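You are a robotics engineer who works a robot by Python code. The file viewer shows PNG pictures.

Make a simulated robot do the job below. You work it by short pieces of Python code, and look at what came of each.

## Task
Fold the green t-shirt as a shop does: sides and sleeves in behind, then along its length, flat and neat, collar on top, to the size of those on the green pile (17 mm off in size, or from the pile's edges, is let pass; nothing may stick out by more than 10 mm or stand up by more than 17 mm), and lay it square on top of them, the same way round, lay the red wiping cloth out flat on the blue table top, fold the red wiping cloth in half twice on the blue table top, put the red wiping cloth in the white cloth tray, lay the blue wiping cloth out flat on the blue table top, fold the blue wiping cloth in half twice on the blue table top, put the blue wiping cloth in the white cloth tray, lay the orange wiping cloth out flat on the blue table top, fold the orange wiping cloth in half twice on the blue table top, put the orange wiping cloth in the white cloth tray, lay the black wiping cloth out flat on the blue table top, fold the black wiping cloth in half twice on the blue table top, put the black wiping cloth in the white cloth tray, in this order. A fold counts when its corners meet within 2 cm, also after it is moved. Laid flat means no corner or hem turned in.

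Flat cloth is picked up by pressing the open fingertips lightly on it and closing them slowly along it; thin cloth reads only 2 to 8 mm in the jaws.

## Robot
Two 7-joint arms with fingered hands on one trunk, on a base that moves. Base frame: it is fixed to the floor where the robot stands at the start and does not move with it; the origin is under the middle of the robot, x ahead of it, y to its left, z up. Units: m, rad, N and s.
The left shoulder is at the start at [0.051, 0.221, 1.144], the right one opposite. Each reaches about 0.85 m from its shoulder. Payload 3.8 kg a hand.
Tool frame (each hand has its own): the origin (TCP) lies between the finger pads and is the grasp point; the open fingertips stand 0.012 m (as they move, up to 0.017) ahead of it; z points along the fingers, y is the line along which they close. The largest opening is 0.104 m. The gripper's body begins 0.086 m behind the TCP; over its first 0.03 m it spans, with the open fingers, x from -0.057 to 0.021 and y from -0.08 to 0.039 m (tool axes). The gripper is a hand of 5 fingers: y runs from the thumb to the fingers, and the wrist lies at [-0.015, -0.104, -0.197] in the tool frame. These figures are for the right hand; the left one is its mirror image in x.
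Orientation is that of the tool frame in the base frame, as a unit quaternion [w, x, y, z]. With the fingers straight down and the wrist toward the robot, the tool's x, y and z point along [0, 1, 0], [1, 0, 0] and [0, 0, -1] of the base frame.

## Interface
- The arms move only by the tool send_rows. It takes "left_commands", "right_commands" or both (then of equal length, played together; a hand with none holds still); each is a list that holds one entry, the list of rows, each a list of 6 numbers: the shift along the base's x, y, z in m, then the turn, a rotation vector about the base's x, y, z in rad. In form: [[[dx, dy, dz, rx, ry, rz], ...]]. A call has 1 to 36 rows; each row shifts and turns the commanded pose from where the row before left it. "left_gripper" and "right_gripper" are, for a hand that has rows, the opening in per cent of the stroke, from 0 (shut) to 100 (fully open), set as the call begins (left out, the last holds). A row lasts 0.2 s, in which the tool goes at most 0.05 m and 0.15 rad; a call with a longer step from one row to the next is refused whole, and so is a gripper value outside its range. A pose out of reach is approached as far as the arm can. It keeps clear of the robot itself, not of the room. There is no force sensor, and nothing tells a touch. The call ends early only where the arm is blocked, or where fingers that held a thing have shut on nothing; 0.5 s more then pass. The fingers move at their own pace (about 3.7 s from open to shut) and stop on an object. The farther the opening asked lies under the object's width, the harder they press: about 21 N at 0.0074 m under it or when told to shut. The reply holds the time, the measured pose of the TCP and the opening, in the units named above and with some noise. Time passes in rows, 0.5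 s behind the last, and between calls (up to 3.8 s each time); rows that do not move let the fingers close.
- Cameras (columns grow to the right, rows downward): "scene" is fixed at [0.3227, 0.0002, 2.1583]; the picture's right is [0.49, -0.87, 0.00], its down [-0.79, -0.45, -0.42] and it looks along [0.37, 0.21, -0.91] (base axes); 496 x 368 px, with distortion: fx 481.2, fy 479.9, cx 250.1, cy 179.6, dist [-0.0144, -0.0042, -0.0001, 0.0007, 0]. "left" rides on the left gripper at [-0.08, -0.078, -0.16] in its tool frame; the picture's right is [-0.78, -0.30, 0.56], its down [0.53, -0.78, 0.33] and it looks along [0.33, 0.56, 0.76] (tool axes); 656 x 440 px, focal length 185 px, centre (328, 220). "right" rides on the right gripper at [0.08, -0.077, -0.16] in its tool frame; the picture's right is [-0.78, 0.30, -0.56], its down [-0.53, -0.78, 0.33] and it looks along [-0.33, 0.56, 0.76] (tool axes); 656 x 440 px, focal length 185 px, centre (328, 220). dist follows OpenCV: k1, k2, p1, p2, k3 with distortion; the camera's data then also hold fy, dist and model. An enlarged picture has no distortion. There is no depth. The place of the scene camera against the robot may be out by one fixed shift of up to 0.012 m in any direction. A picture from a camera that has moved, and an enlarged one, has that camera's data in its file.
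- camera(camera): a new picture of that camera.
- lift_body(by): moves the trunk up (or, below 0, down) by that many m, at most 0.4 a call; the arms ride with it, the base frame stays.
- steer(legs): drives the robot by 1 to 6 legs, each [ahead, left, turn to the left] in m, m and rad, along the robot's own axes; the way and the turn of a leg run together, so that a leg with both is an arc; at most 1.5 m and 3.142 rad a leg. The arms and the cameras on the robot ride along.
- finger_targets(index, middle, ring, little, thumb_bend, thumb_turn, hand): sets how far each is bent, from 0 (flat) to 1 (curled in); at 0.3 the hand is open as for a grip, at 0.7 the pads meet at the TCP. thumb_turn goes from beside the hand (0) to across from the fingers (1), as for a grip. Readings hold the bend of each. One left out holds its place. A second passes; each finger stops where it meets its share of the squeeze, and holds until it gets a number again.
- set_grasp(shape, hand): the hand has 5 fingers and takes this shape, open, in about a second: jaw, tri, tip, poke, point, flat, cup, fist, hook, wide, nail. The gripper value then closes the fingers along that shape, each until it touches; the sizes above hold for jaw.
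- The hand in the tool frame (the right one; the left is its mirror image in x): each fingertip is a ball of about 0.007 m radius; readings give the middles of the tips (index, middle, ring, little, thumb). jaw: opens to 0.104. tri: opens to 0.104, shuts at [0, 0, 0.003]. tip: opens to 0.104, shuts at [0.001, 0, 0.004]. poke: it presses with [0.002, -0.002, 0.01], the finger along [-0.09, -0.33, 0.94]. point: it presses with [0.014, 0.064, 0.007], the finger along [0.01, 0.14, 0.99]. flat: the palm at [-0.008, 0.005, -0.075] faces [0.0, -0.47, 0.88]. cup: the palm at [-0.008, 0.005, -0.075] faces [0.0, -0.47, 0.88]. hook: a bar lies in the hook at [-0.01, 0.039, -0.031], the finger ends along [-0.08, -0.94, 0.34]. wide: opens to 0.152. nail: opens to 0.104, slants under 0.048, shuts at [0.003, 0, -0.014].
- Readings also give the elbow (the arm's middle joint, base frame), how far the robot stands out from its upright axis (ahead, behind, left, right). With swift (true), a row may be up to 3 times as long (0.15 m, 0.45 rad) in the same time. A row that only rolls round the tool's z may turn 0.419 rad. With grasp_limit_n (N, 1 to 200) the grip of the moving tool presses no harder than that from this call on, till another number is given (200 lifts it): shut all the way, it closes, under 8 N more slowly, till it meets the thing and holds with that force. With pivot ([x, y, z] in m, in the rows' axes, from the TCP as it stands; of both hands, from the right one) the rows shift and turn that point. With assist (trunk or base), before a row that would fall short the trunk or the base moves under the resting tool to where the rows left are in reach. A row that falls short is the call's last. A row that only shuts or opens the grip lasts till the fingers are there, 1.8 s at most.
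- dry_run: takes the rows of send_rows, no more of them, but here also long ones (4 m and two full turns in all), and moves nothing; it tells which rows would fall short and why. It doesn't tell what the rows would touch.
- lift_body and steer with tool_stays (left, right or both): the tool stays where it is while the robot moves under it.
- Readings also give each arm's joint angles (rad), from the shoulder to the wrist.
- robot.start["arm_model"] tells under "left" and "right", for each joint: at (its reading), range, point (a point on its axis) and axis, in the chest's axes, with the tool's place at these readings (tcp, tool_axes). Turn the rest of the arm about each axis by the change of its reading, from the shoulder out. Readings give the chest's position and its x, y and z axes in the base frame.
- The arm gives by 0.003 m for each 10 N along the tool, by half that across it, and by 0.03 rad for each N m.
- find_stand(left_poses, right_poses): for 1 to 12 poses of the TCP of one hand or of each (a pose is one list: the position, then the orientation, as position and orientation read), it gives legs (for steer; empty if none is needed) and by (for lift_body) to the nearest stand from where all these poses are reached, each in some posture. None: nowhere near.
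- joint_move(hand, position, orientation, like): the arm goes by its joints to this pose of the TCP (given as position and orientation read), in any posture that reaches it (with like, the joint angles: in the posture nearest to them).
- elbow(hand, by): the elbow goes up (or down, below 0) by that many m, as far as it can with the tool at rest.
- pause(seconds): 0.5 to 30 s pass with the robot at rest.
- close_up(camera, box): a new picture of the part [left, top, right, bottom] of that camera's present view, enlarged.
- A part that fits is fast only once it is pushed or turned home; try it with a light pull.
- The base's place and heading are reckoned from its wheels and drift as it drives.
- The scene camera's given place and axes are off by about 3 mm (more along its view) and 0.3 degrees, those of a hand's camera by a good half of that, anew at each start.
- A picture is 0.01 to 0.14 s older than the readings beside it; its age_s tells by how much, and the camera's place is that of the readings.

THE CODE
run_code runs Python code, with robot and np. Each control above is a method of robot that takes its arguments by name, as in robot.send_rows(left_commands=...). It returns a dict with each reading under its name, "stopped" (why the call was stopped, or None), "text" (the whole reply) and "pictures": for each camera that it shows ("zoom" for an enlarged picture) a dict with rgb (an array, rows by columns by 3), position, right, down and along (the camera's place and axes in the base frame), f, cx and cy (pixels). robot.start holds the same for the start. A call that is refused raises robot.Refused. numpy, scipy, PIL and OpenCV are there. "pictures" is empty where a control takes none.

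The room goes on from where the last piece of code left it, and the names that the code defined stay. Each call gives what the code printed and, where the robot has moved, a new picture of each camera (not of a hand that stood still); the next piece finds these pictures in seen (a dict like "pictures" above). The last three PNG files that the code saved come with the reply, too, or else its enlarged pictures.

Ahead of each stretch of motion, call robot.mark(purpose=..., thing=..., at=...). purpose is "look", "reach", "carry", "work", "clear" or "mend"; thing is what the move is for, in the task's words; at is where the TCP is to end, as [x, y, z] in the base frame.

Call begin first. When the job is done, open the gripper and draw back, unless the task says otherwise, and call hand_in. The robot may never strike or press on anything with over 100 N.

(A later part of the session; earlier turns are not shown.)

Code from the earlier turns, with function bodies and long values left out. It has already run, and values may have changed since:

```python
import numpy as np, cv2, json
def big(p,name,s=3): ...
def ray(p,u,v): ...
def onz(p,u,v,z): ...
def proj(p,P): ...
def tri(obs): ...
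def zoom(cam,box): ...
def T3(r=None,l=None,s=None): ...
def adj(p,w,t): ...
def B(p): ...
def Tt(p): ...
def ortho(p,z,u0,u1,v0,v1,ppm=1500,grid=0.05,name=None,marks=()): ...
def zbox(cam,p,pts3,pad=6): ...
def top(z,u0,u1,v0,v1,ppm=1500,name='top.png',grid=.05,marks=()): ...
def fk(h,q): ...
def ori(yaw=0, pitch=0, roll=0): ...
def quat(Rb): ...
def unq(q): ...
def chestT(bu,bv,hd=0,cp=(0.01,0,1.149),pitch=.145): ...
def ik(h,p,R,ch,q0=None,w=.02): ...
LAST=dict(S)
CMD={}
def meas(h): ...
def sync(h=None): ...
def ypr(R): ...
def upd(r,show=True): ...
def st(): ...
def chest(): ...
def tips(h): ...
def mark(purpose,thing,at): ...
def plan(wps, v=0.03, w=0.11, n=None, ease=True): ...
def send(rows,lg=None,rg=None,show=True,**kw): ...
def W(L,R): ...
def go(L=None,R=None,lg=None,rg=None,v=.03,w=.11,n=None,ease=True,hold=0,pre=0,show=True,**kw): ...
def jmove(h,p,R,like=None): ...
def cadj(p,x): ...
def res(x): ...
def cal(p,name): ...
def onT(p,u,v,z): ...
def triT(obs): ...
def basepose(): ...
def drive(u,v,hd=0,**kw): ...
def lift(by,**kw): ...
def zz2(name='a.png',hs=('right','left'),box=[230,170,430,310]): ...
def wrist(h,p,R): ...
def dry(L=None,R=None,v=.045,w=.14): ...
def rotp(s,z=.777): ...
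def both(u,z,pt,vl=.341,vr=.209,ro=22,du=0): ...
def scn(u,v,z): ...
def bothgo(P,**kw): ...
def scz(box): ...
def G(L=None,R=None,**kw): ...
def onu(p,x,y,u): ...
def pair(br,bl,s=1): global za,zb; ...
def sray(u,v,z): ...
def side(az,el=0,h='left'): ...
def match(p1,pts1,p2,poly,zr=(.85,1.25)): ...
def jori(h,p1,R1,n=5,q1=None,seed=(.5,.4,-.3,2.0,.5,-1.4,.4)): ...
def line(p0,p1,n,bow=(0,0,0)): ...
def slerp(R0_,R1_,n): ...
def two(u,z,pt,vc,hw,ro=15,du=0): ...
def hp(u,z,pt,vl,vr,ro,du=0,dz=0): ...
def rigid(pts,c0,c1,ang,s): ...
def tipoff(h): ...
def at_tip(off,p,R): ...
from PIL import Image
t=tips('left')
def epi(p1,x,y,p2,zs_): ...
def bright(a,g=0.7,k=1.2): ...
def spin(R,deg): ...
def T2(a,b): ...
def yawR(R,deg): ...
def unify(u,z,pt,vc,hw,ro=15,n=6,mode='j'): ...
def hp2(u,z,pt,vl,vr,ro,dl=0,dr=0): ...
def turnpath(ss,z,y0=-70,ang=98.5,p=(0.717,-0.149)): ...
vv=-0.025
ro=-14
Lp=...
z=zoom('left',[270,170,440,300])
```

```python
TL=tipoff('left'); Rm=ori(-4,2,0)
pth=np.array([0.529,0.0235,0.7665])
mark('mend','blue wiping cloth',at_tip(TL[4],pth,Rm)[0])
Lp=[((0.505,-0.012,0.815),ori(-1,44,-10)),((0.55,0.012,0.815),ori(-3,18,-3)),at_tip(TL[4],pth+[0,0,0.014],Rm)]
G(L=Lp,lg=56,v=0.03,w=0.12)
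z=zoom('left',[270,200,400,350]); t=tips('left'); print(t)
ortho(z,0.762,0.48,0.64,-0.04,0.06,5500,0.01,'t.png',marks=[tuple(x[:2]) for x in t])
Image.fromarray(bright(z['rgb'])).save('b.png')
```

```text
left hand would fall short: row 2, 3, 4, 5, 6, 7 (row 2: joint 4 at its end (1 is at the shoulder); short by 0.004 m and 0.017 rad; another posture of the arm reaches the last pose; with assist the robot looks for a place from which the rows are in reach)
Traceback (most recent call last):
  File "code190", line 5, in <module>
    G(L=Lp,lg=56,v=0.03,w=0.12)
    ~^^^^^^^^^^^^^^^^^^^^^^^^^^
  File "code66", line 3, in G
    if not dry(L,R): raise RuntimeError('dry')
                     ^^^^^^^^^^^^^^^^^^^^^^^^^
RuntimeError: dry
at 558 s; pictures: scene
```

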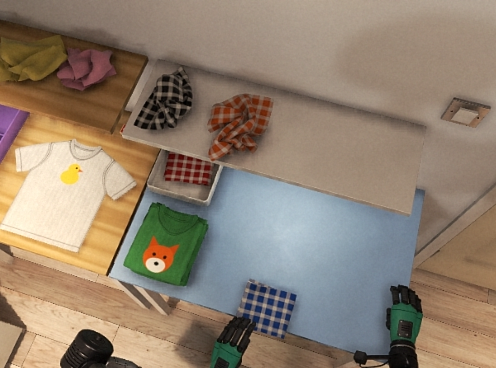

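```python
Lp=[((0.495,-0.028,0.805),ori(0,56,-11)),((0.565,-0.025,0.813),ori(-1,42,-5)),((0.60,0.0,0.803),ori(-3,19,-1)),at_tip(TL[4],pth+[0,0,0.014],Rm)]
G(L=Lp,lg=56,v=0.03,w=0.12)
z=zoom('left',[270,200,400,350]); t=tips('left'); print(t)
ortho(z,0.762,0.48,0.64,-0.04,0.06,5500,0.01,'t.png',marks=[tuple(x[:2]) for x in t])
Image.fromarray(bright(z['rgb'])).save('b.png')
```

```text
dry ok
l [0.568 0.022 0.787] [-3.9  2.   0.1] err [0.5 0.5 1.5] w 0.0588 elb [0.323 0.336 1.055] q [ 1.58  1.14 -1.74  2.32  0.58 -1.16  1.37]
r [ 0.665 -0.369  0.865] [ 5.1 36.3  0. ] err [-0.1  0.7 -0.1] w 0.0462 elb [ 0.203 -0.596  0.919] q [ 0.22  0.97 -0.28  2.26  0.02 -0.78  0.95]
[[0.604 0.013 0.785]
 [0.605 0.03  0.785]
 [0.607 0.047 0.788]
 [0.609 0.062 0.801]
 [0.532 0.024 0.782]]
at 560 s; pictures: scene, left, t.png, b.png
```

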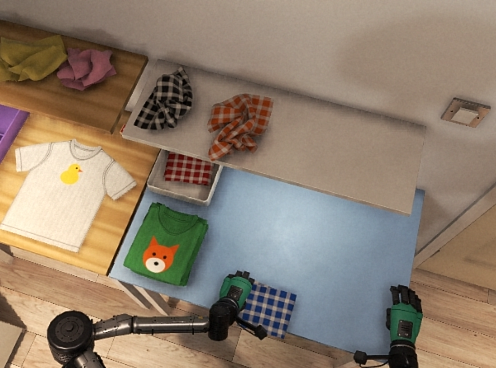

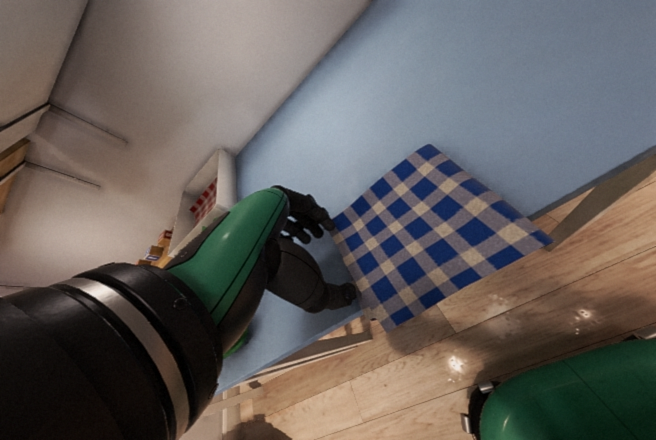

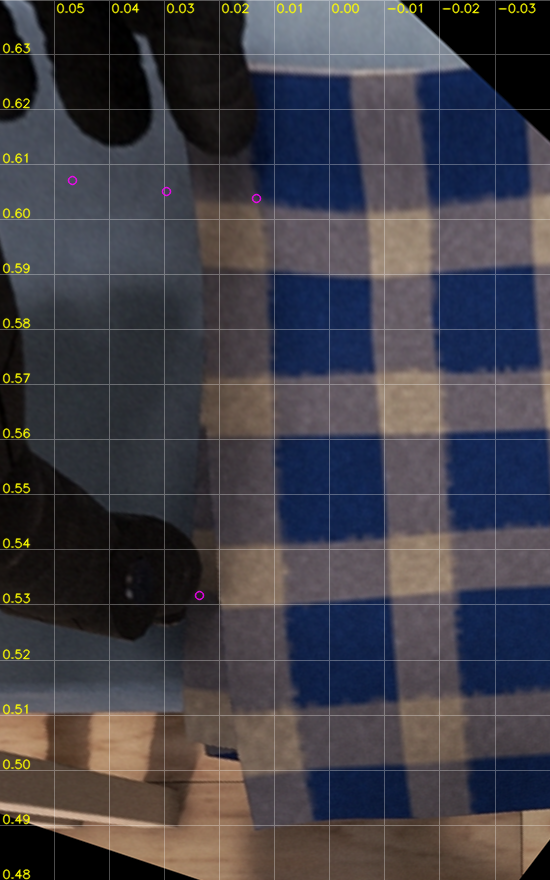

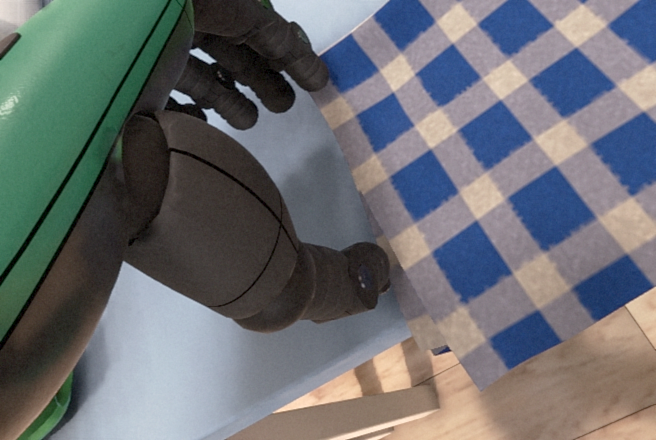

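```python
TL=tipoff('left'); Rm=ori(-4,2.8,0)
pth=np.array([0.526,0.0258,0.7635])
p_,_=at_tip(TL[4],pth,Rm)
go(L=[(p_,Rm)],n=4,show=False); print(tips('left')[[0,4]])
go(L=[(p_+Rm[:,1]*[0.006,0.006,0],Rm)],lg=68,n=3,ease=False); print(tips('left')[[0,4]])
z=zoom('left',[290,200,420,350]); t=tips('left')
ortho(z,0.762,0.48,0.64,-0.04,0.06,5500,0.01,'t.png',marks=[tuple(x[:2]) for x in t])
top(0.764,0.47,0.66,-0.15,0.06,3600,'a.png',grid=0.01)
```

```text
[[0.599 0.016 0.771]
 [0.527 0.026 0.768]]
l [0.57  0.024 0.773] [-3.9  2.6 -0.2] err [1.2 0.7 4. ] w 0.0717 elb [0.321 0.335 1.049] q [ 1.54  1.14 -1.75  2.3   0.52 -1.13  1.39]
r [ 0.665 -0.369  0.865] [ 5.1 36.3  0. ] err [-0.4  0.6 -0. ] w 0.0462 elb [ 0.203 -0.596  0.919] q [ 0.22  0.97 -0.28  2.26  0.02 -0.78  0.95]
[[0.611 0.015 0.771]
 [0.523 0.027 0.768]]
at 563 s; pictures: scene, left, t.png, a.png
```

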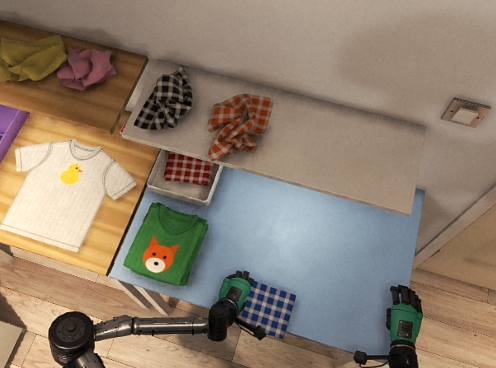

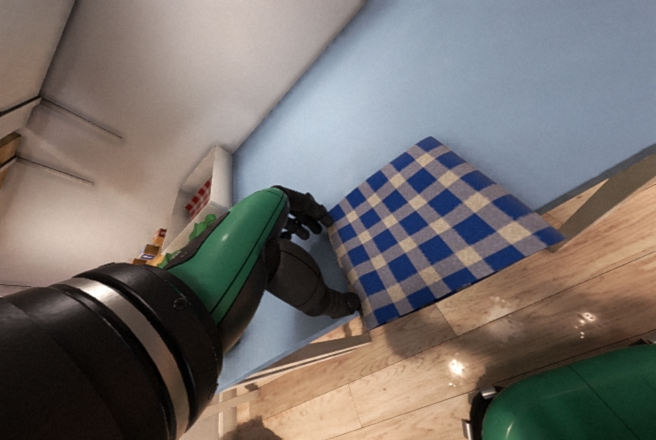

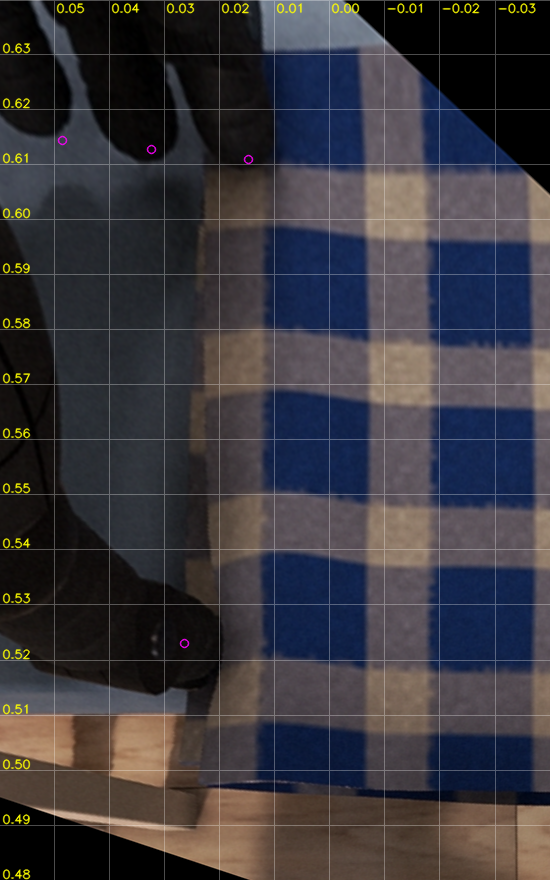

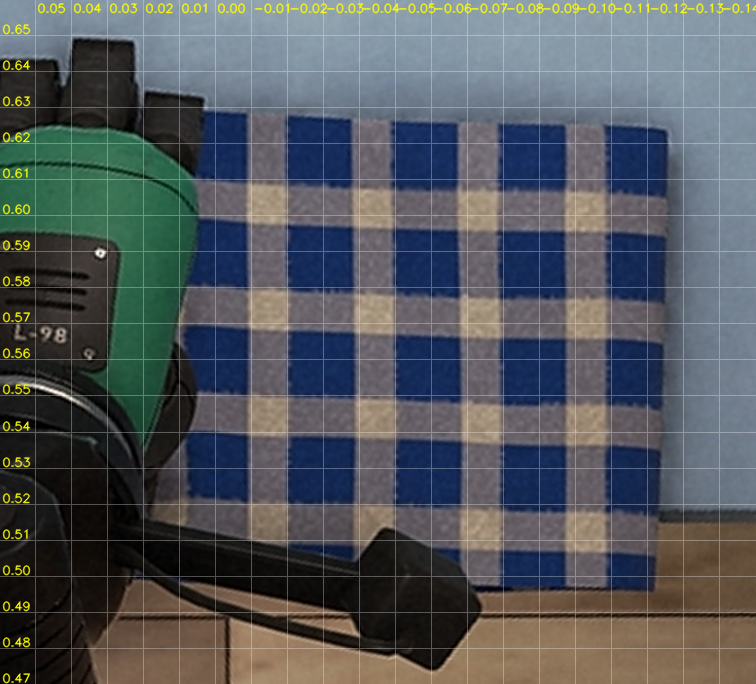

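```python
p_,_=CMD['left']
mark('reach','blue wiping cloth',(0.517,-0.02,0.745))
G(L=[(p_+[-0.005,0,0],Rm),(p_+[-0.002,0,0.018],ori(-4,5)),((0.598,0.0,0.808),ori(-3,20,-1))],v=0.015,w=0.09,show=False)
vv=-0.020
Lp=[((0.565,-0.022,0.818),ori(-1,42,-6)),((0.497,-0.024,0.808),ori(0,56,-12)),((0.478,vv,0.778),ori(0,61,-14)),((0.485,vv,0.749),ori(0,62,-14)),((0.517,vv,0.745),ori(0,62,-12))]
G(L=Lp,lg=58,v=0.025,w=0.11)
top(0.764,0.47,0.66,-0.15,0.06,3600,'t.png',grid=0.01,marks=[tuple(x[:2]) for x in tips('left')])
z=zoom('left',[270,170,440,320]); Image.fromarray(bright(z['rgb'])).save('b.png')
```

```text
dry ok
dry ok
l [ 0.518 -0.019  0.746] [ -0.2  61.9 -11.8] err [0.6 0.9 1.2] w 0.0596 elb [0.31  0.299 0.942] q [ 1.02  0.92 -2.09  2.07 -1.32 -1.59  2.24]
r [ 0.665 -0.369  0.865] [ 5.1 36.3 -0.1] err [-0.1  0.8  0.1] w 0.0462 elb [ 0.204 -0.597  0.919] q [ 0.22  0.97 -0.28  2.26  0.03 -0.78  0.95]
at 567 s; pictures: scene, left, t.png, b.png
```

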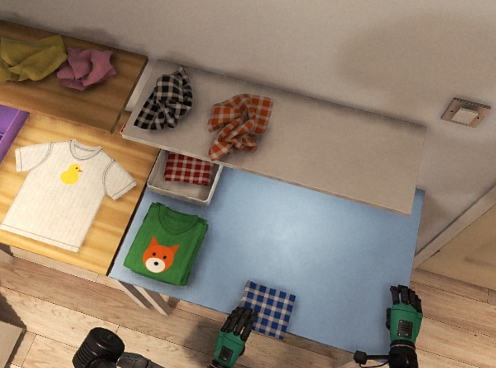

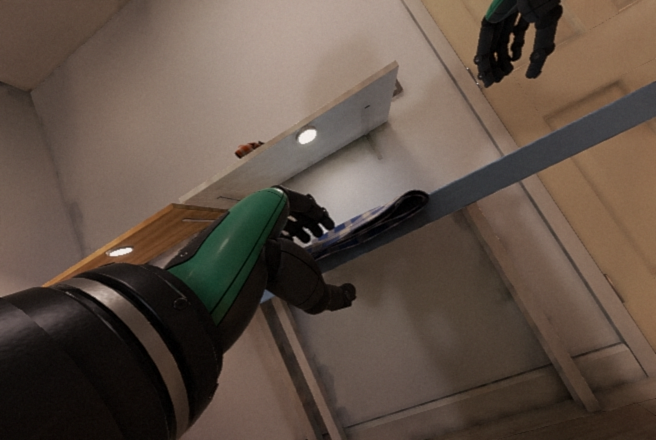

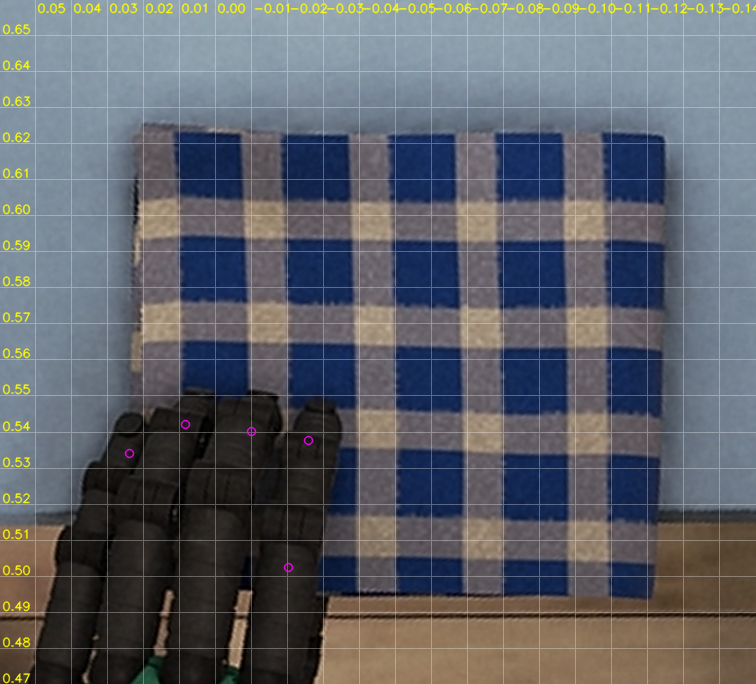

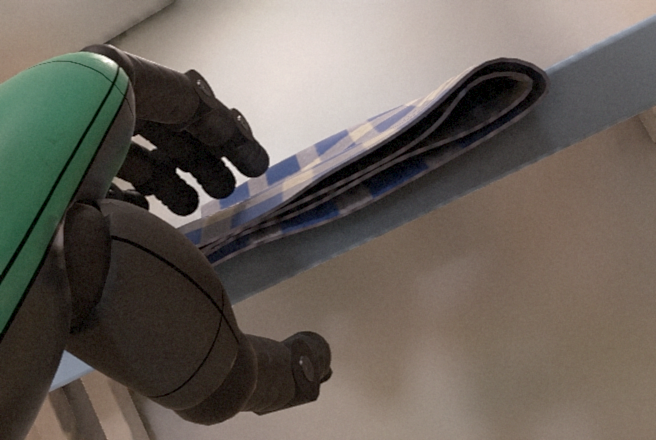

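```python
Rc=ori(0,62,-12)
go(L=[((0.508,vv,0.770),Rc)],lg=0,n=11,ease=False,hold=2)
z=zoom('left',[280,190,440,300]); Image.fromarray(bright(z['rgb'])).save('b.png'); print(LAST['left_bend'])
top(0.764,0.47,0.66,-0.15,0.06,3600,'t.png',grid=0.01)
```

```text
l [ 0.509 -0.02   0.772] [ -0.3  62.  -11.7] err [0.8 0.4 1.9] w 0.0 elb [0.304 0.31  0.952] q [ 1.03  0.98 -2.08  2.17 -1.33 -1.58  2.18]
r [ 0.665 -0.369  0.865] [ 5.1 36.3  0. ] err [-0.1  0.7 -0. ] w 0.0462 elb [ 0.204 -0.597  0.919] q [ 0.22  0.97 -0.28  2.26  0.03 -0.78  0.95]
[0.68, 0.71, 0.71, 0.72, 0.7, 1.0]
at 570 s; pictures: scene, left, b.png, t.png
```

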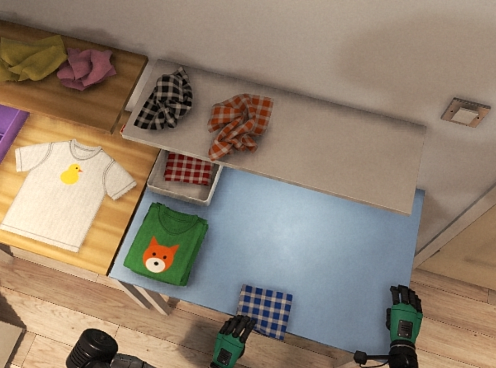

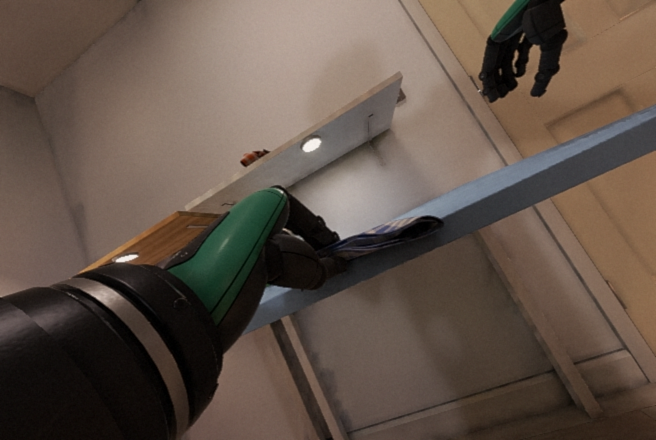

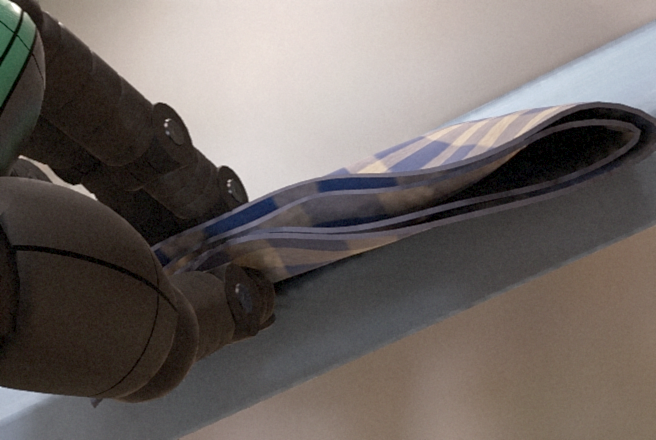

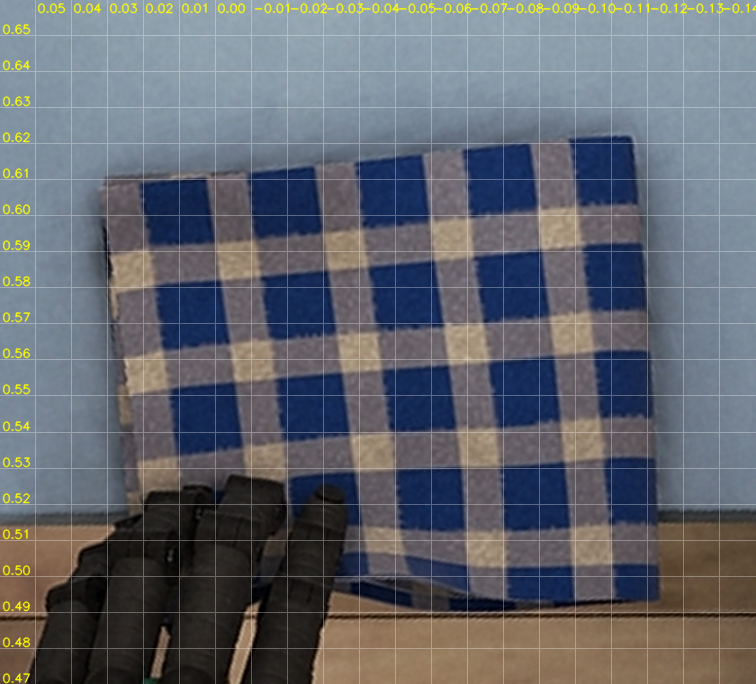

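```python
mark('carry','blue wiping cloth',(0.905,0.33,0.805))
Lp=[((0.515,vv,0.80),ori(0,61,-11)),((0.56,-0.01,0.86),ori(0,58,-8)),((0.625,0.025,0.93),ori(0,56,-3)),((0.685,0.065,0.965),ori(0,55,0))]
G(L=Lp,v=0.028,show=False)
drive(0.17,0.05,0)
Lp=[((0.83,0.30,0.96),ori(0,50,0)),((0.93,0.325,0.94),ori(-4,46,0)),((0.975,0.328,0.915),ori(-8,44,0))]
G(L=Lp,v=0.03)
zl=zoom('left',[250,170,510,400]); Image.fromarray(bright(zl['rgb'])).save('b.png')
pr=zoom('right',[0,0,200,140]); Image.fromarray(bright(pr['rgb'])).save('a.png')
```

```text
dry ok
l [0.743 0.26  0.967] [ 0.8 55.2 -0.2] err [0. 0. 0.] w 0.0 elb [0.345 0.542 1.06 ] q [ 1.54  1.27 -1.66  2.33 -0.41 -1.11  1.79]
r [ 0.726 -0.175  0.865] [ 5.7 36.3 -0. ] err [0. 0. 0.] w 0.0462 elb [ 0.267 -0.406  0.919] q [ 0.22  0.97 -0.28  2.26  0.03 -0.78  0.95]
base [0.165 0.05  0.007] [0.6, 0.38, 0.56, 0.54]
dry ok
l [0.974 0.328 0.915] [-7.9 44.  -0.3] err [-0.7  0.3  0.3] w 0.0 elb [0.456 0.461 1.05 ] q [ 1.6   0.8  -1.61  1.16 -0.2  -0.23  1.77]
r [ 0.726 -0.175  0.865] [ 5.6 36.3 -0.1] err [-0.   0.4  0.1] w 0.0462 elb [ 0.267 -0.406  0.919] q [ 0.22  0.97 -0.28  2.26  0.02 -0.78  0.95]
at 579 s; pictures: scene, right, left, b.png, a.png
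```

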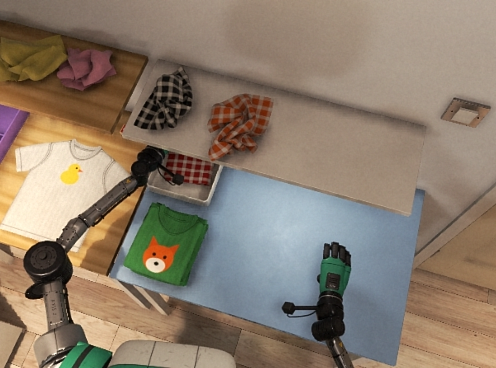

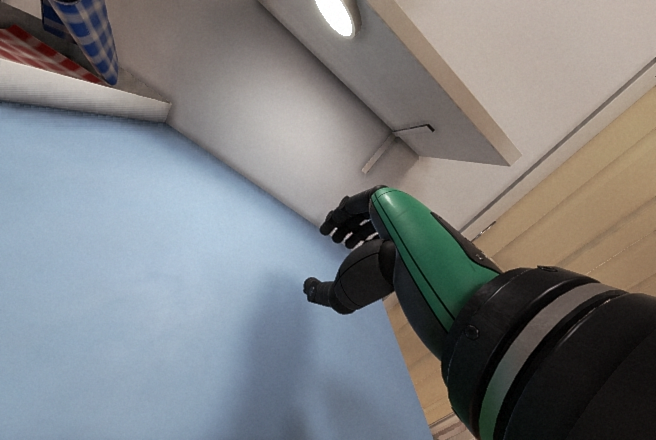

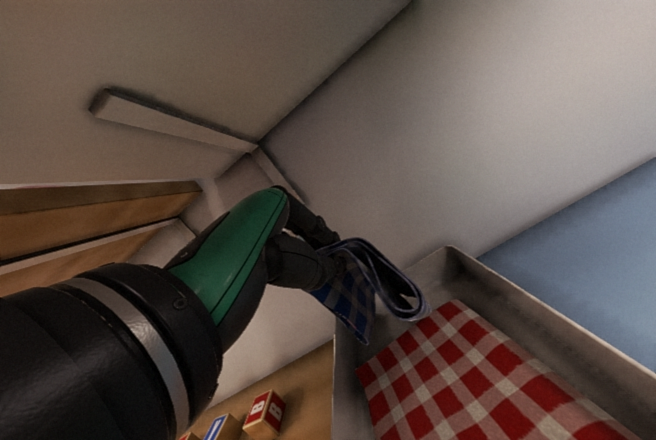

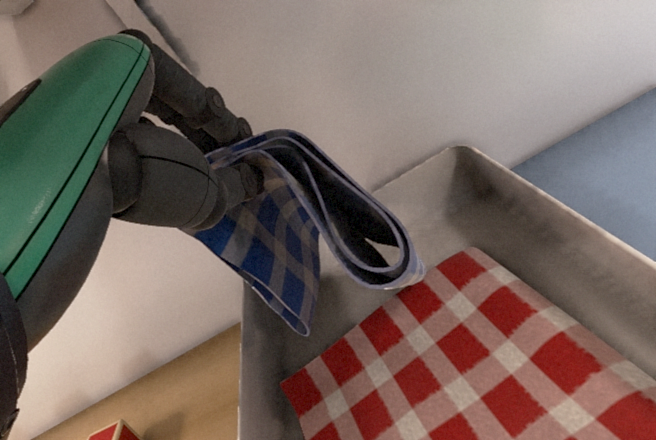

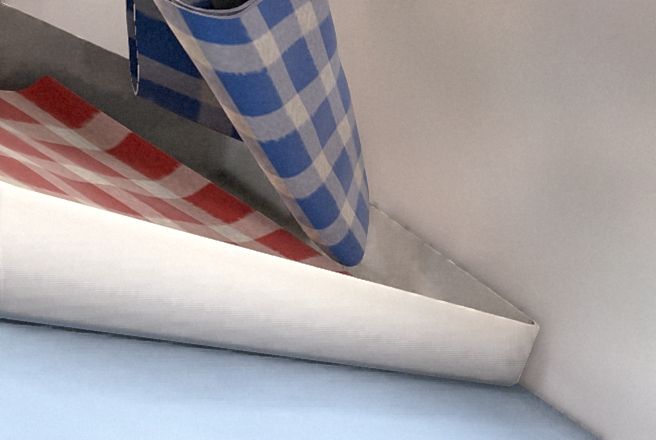

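```python
print('far-left',triT([(zl,305,335),(pr,135,93)]))
print('far-right',triT([(zl,421,275),(pr,352,266)]))
print('tray far right',triT([(zl,456,146),(pr,537,323)]))
print('red far left',triT([(zl,280,383),(pr,48,76)]))
for x,y in [(456,146),(560,203),(650,260),(243,300),(240,430)]: print(onT(zl,x,y,0.808))
```

```text
far-left (array([0.976, 0.365, 0.795]), [array([-0.1,  3.8]), array([6.4, 1.2])])
far-right (array([1.005, 0.285, 0.771]), [array([-0.8, -4.1]), array([-5.1,  0.1])])
tray far right (array([1.053, 0.213, 0.802]), [array([0.7, 2.1]), array([ 2.3, -0.8])])
red far left (array([0.973, 0.398, 0.775]), [array([-0.4,  3.2]), array([6. , 1.6])])
[1.046 0.214 0.808]
[0.965 0.208 0.808]
[0.924 0.208 0.808]
[1.017 0.404 0.808]
[0.933 0.404 0.808]
at 579 s; pictures: none, as the robot has not moved
```

```python
Lq=[((0.99,0.295,0.918),ori(-10,46,0)),((0.992,0.293,0.903),ori(-10,46,0)),((0.992,0.330,0.888),ori(-12,46,0)),((0.972,0.336,0.862),ori(-9,42,0)),((0.942,0.334,0.835),ori(-4,35,0))]
G(L=Lq,v=0.015,w=0.07)
zl=zoom('left',[250,150,510,380]); Image.fromarray(bright(zl['rgb'])).save('b.png')
pr=zoom('right',[0,0,200,140]); Image.fromarray(bright(pr['rgb'])).save('a.png')
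```

```text
dry ok
l [0.942 0.335 0.835] [-4.2 35.   0.1] err [-0.1  0.9 -0.3] w 0.0 elb [0.453 0.465 1.051] q [ 1.64  0.81 -1.81  1.23 -0.04 -0.34  1.75]
r [ 0.726 -0.175  0.865] [ 5.7 36.3 -0. ] err [0.1 0.5 0. ] w 0.0462 elb [ 0.267 -0.406  0.919] q [ 0.22  0.97 -0.28  2.26  0.02 -0.78  0.95]
at 583 s; pictures: scene, left, b.png, a.png
```

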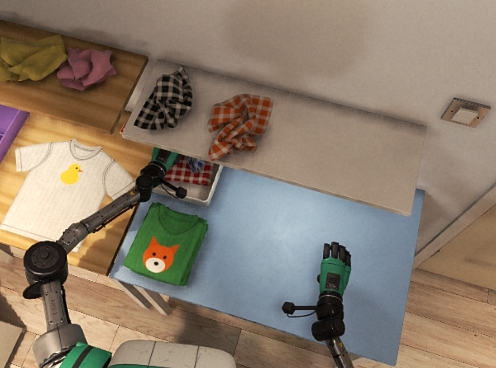

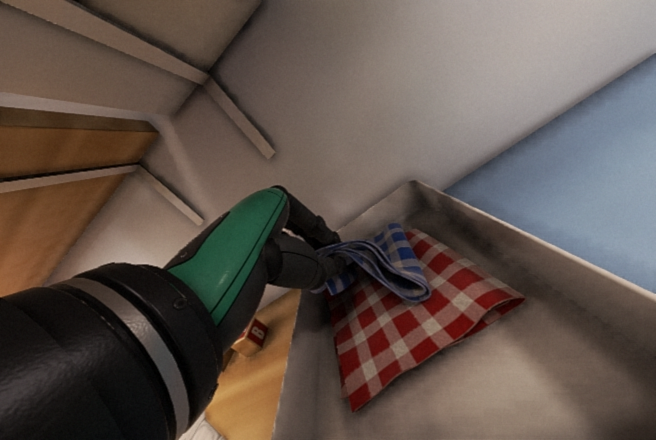

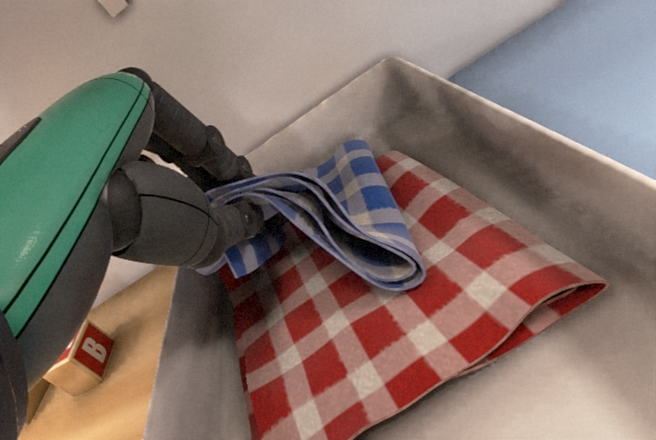

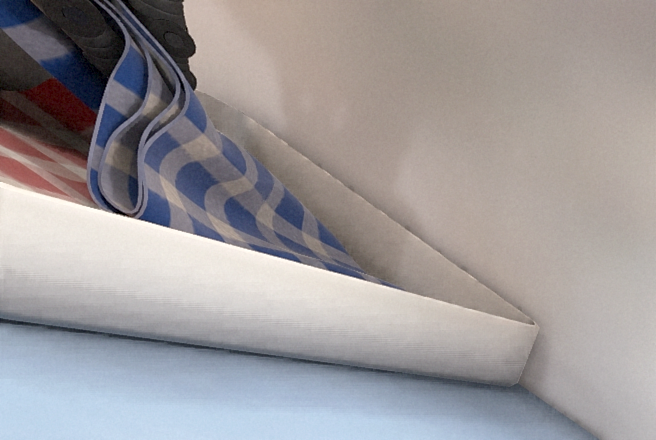

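```python
print('near-right',triT([(zl,415,287),(pr,130,214)]))
print('far-right',onT(zl,360,140,0.78), onT(zl,360,140,0.79))
print('left',onT(zl,238,277,0.78),onT(zl,238,277,0.79), onT(zl,205,272,0.81))
top(0.775,0.82,0.98,0.20,0.40,3600,'t.png',grid=0.02)
```

```text
near-right (array([0.906, 0.282, 0.768]), [array([-0.7, -3.5]), array([-5. , -0.2])])
far-right [1.018 0.263 0.78 ] [1.001 0.264 0.79 ]
left [0.956 0.377 0.78 ] [0.944 0.369 0.79 ] [0.937 0.378 0.81 ]
at 583 s; pictures: t.png
```

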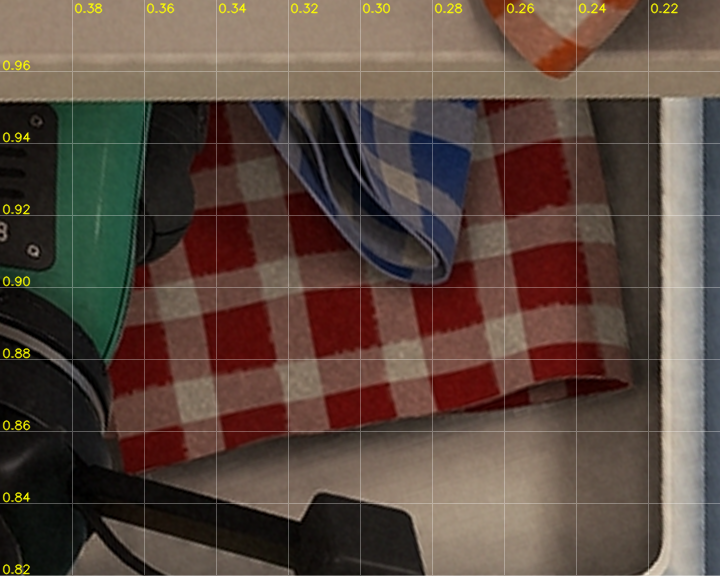

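```python
mark('mend','blue wiping cloth',(0.922,0.297,0.835))
Lq=[((0.962,0.325,0.878),ori(-6,40,0)),((0.968,0.287,0.892),ori(-8,42,0)),((0.948,0.288,0.862),ori(-6,37,0)),((0.922,0.298,0.835),ori(-2,31,0))]
G(L=Lq,v=0.016,w=0.07)
zl=zoom('left',[250,150,510,380]); Image.fromarray(bright(zl['rgb'])).save('b.png')
top(0.775,0.82,0.98,0.20,0.40,3600,'t.png',grid=0.02)
ortho(zl,0.778,0.82,1.06,0.19,0.42,3000,0.02,'a.png')
```

```text
dry ok
l [0.922 0.299 0.835] [-2.  31.1  0.1] err [0.4 0.7 0.1] w 0.0 elb [0.459 0.461 1.071] q [ 1.75  0.79 -1.93  1.37  0.17 -0.5   1.66]
r [ 0.726 -0.175  0.865] [ 5.7 36.3 -0. ] err [0.2 0.3 0.1] w 0.0462 elb [ 0.267 -0.407  0.919] q [ 0.22  0.97 -0.28  2.26  0.03 -0.78  0.95]
at 586 s; pictures: scene, left, b.png, t.png, a.png
```

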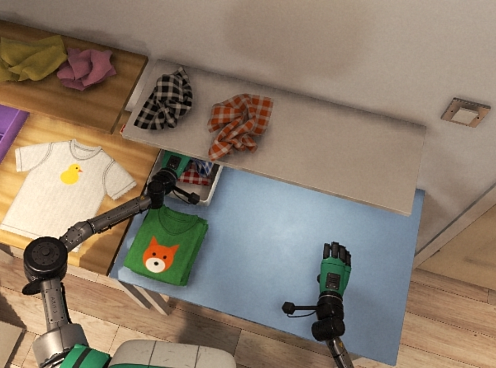

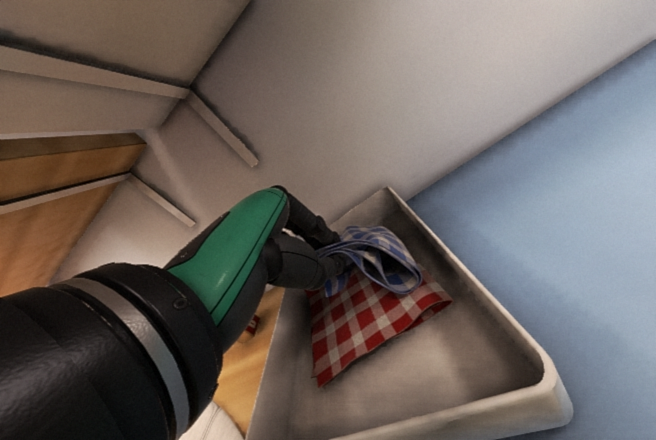

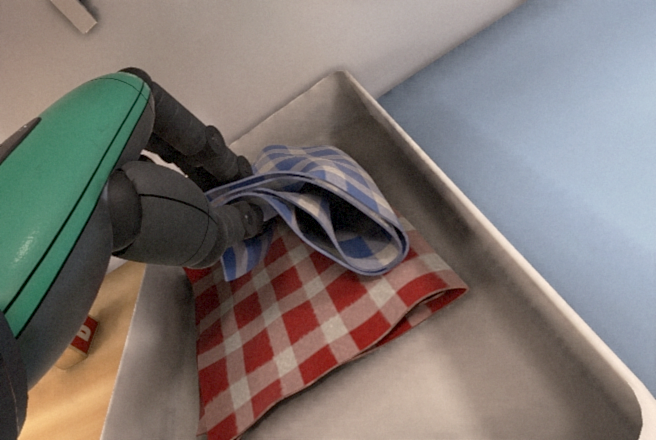

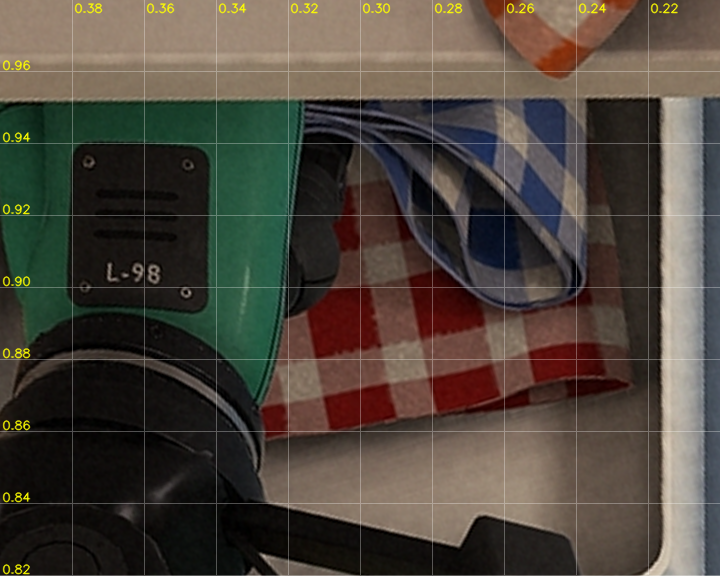

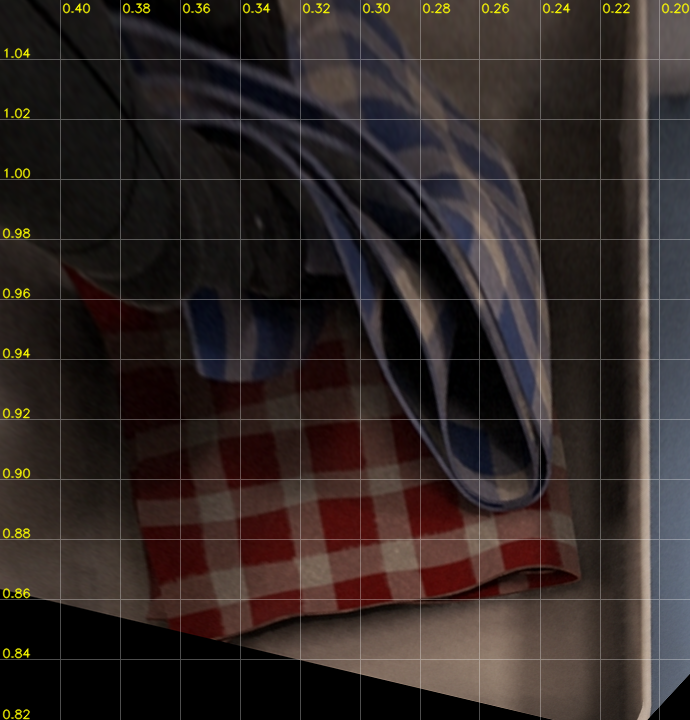

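```python
mark('carry','blue wiping cloth',(0.895,0.338,0.812))
Lq=[((0.905,0.320,0.828),ori(0,27,2)),((0.893,0.340,0.816),ori(0,22,4))]
G(L=Lq,v=0.012,w=0.06)
zl=zoom('left',[250,170,490,360]); Image.fromarray(bright(zl['rgb'])).save('b.png')
top(0.775,0.82,0.98,0.20,0.42,3600,'t.png',grid=0.02)
```

```text
dry ok
l [0.893 0.34  0.816] [ 0.1 22.1  4. ] err [0.  0.2 0.2] w 0.0 elb [0.45  0.473 1.091] q [ 1.85  0.84 -2.06  1.43  0.47 -0.56  1.44]
r [ 0.726 -0.175  0.865] [ 5.7 36.3 -0. ] err [0.1 0.4 0. ] w 0.0462 elb [ 0.267 -0.407  0.919] q [ 0.22  0.97 -0.28  2.26  0.03 -0.78  0.95]
at 588 s; pictures: scene, left, b.png, t.png
```

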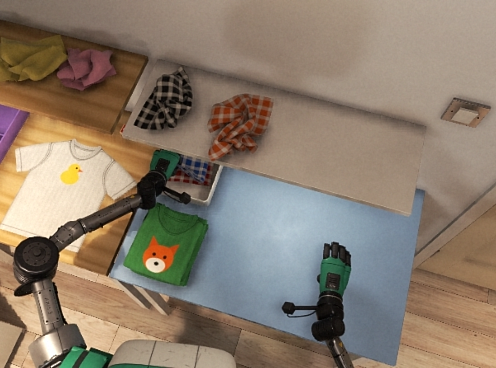

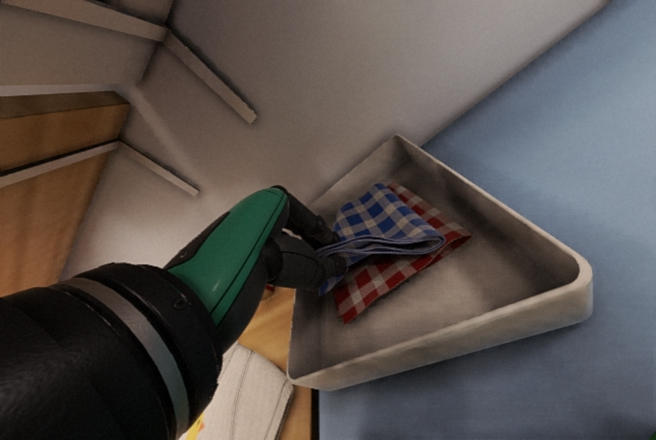

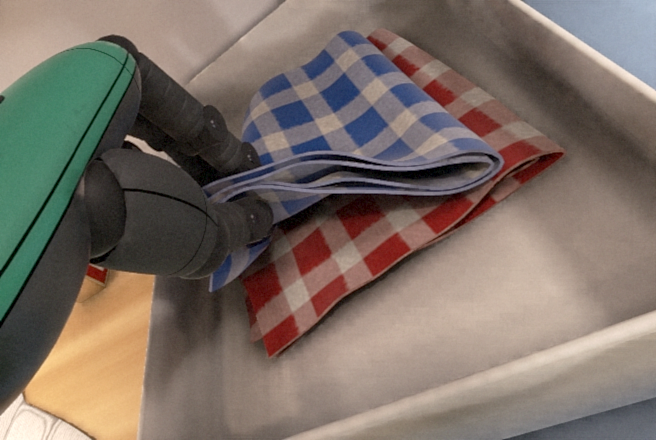

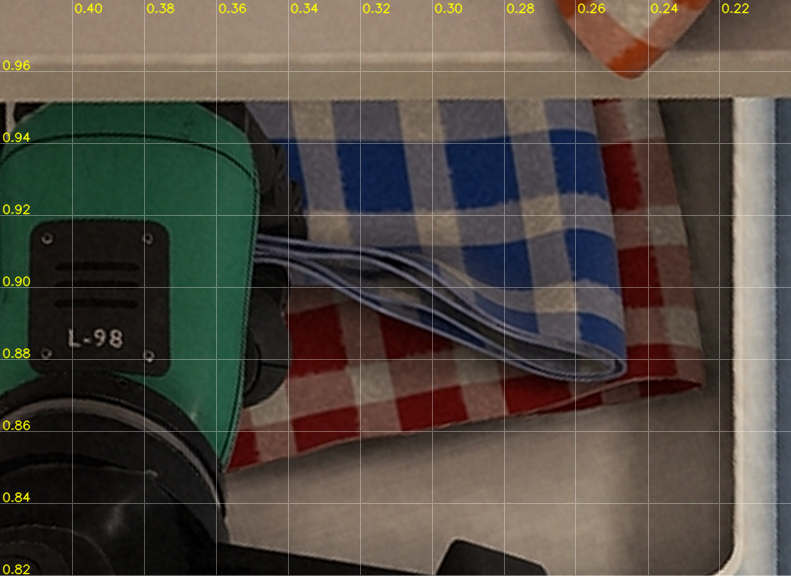

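```python
for zz in (0.778,0.79): print(zz,[np.round(onT(zl,x,y,zz)[:2],3).tolist() for x,y in [(350,32),(305,68),(275,78),(246,115),(243,138)]])
z2=zoom('left',[305,175,405,300]); Image.fromarray(bright(z2['rgb'],0.55)).resize((1312,880),Image.LANCZOS).save('b.png')
pr=zoom('right',[0,0,160,110]); Image.fromarray(bright(pr['rgb'])).save('a.png')
```

```text
0.778 [[1.013, 0.27], [1.01, 0.306], [1.024, 0.33], [1.007, 0.36], [0.985, 0.365]]
0.79 [[0.993, 0.268], [0.991, 0.302], [1.003, 0.324], [0.988, 0.351], [0.968, 0.355]]
at 588 s; pictures: b.png, a.png
```

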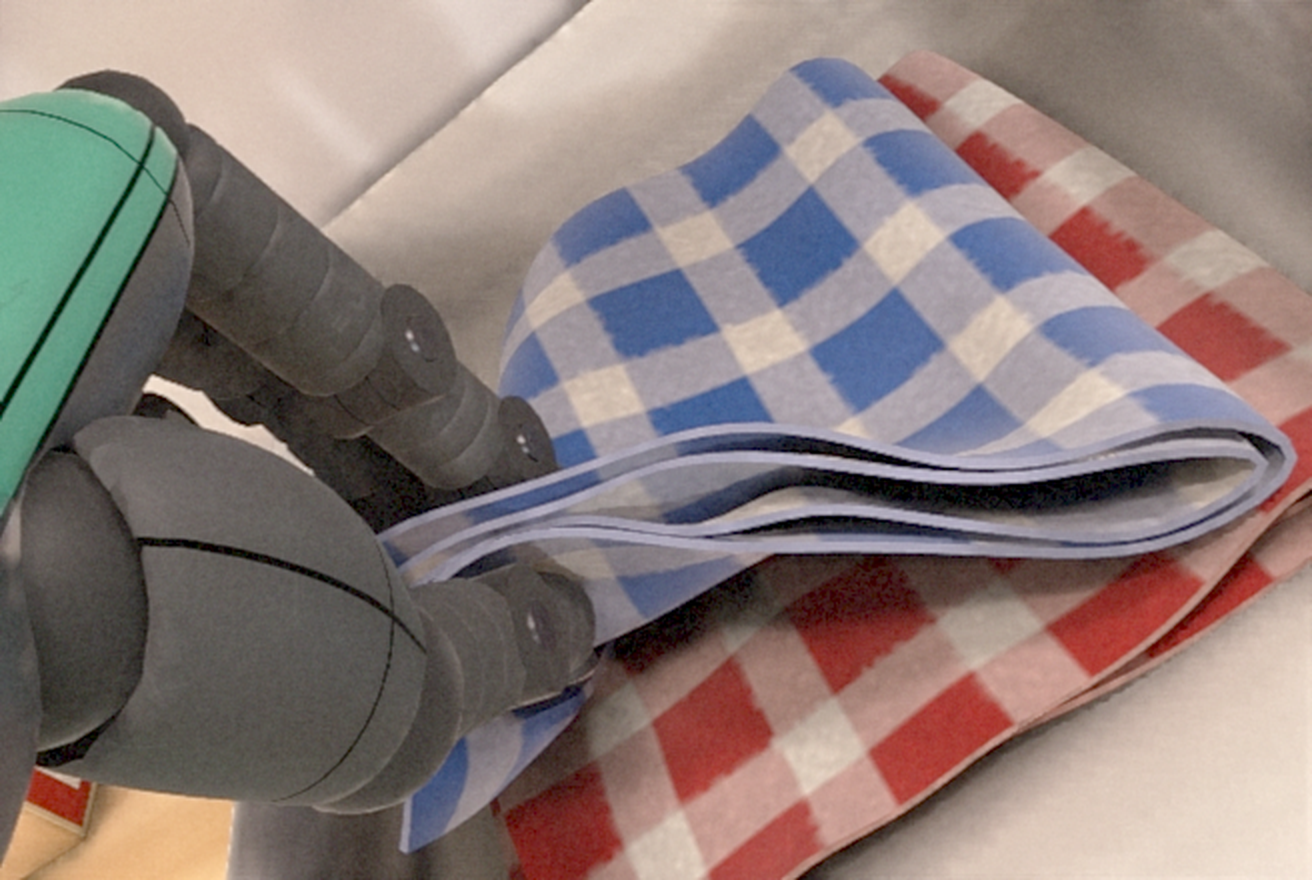

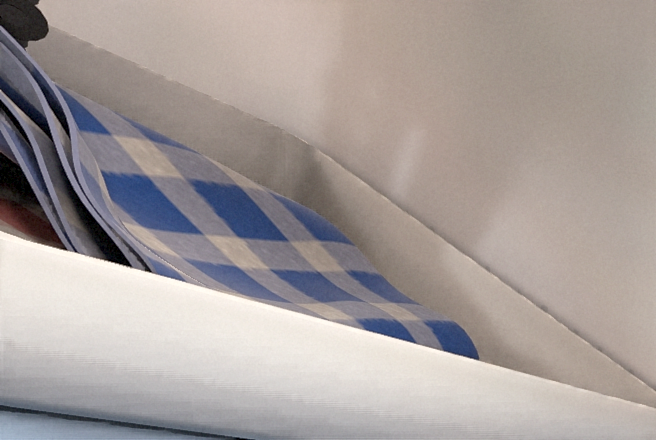

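```python
mark('mend','blue wiping cloth',(0.995,0.325,0.92))
G(L=[((0.925,0.325,0.865),ori(-4,32,2)),((0.97,0.32,0.912),ori(-12,42,0)),((0.993,0.322,0.922),ori(-18,47,0))],v=0.02,w=0.08,show=False)
r=robot.finger_targets(hand='left',ring=0.50,little=0.42); LAST.update(r); print(r['left_bend'])
zl=zoom('left',[250,170,510,400]); Image.fromarray(bright(zl['rgb'])).save('b.png')
pr=zoom('right',[0,0,200,140]); Image.fromarray(bright(pr['rgb'])).save('a.png')
```

```text
dry ok
[0.69, 0.71, 0.59, 0.47, 0.7, 1.0]
at 591 s; pictures: scene, left, b.png, a.png
```

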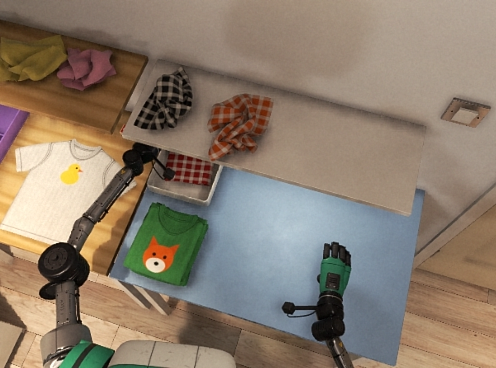

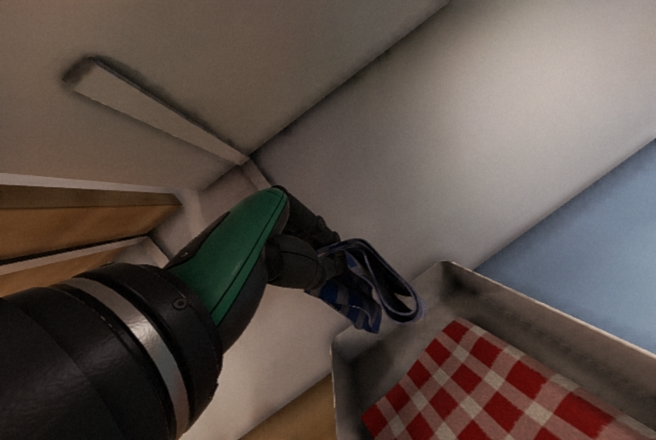

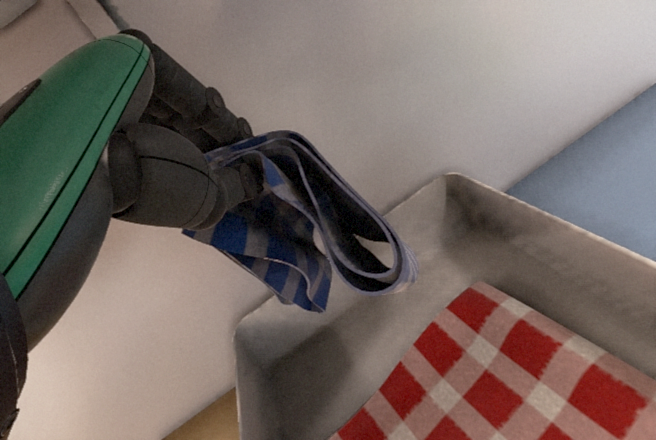

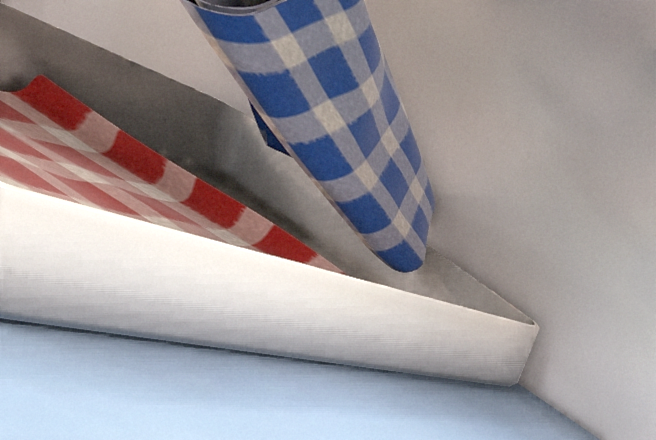

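```python
z2=zoom('left',[300,255,430,345]); Image.fromarray(bright(z2['rgb'],0.5)).resize((1312,880),Image.LANCZOS).save('b.png')
print('far-right',triT([(zl,413,275),(pr,408,272)]))
pin=meas('left')[0]
for zz in (0.80,0.81,0.82,0.83): 
    q=onT(zl,322,312,zz); print(np.round(q,3),round(np.linalg.norm(q-pin),3))
print(epi(zl,322,312,pr,[0.80,0.81,0.82,0.83]))
```

```text
far-right (array([1.027, 0.276, 0.781]), [array([-1.8, -5.6]), array([-6.4,  0.8])])
[1.019 0.34  0.8  ] 0.126
[1.007 0.338 0.81 ] 0.114
[0.995 0.336 0.82 ] 0.103
[0.983 0.333 0.83 ] 0.093
[(0.8, [1.019, 0.34], 288, 160), (0.81, [1.007, 0.338], 273, 137), (0.82, [0.995, 0.336], 256, 111), (0.83, [0.983, 0.333], 239, 84)]
at 591 s; pictures: b.png
```

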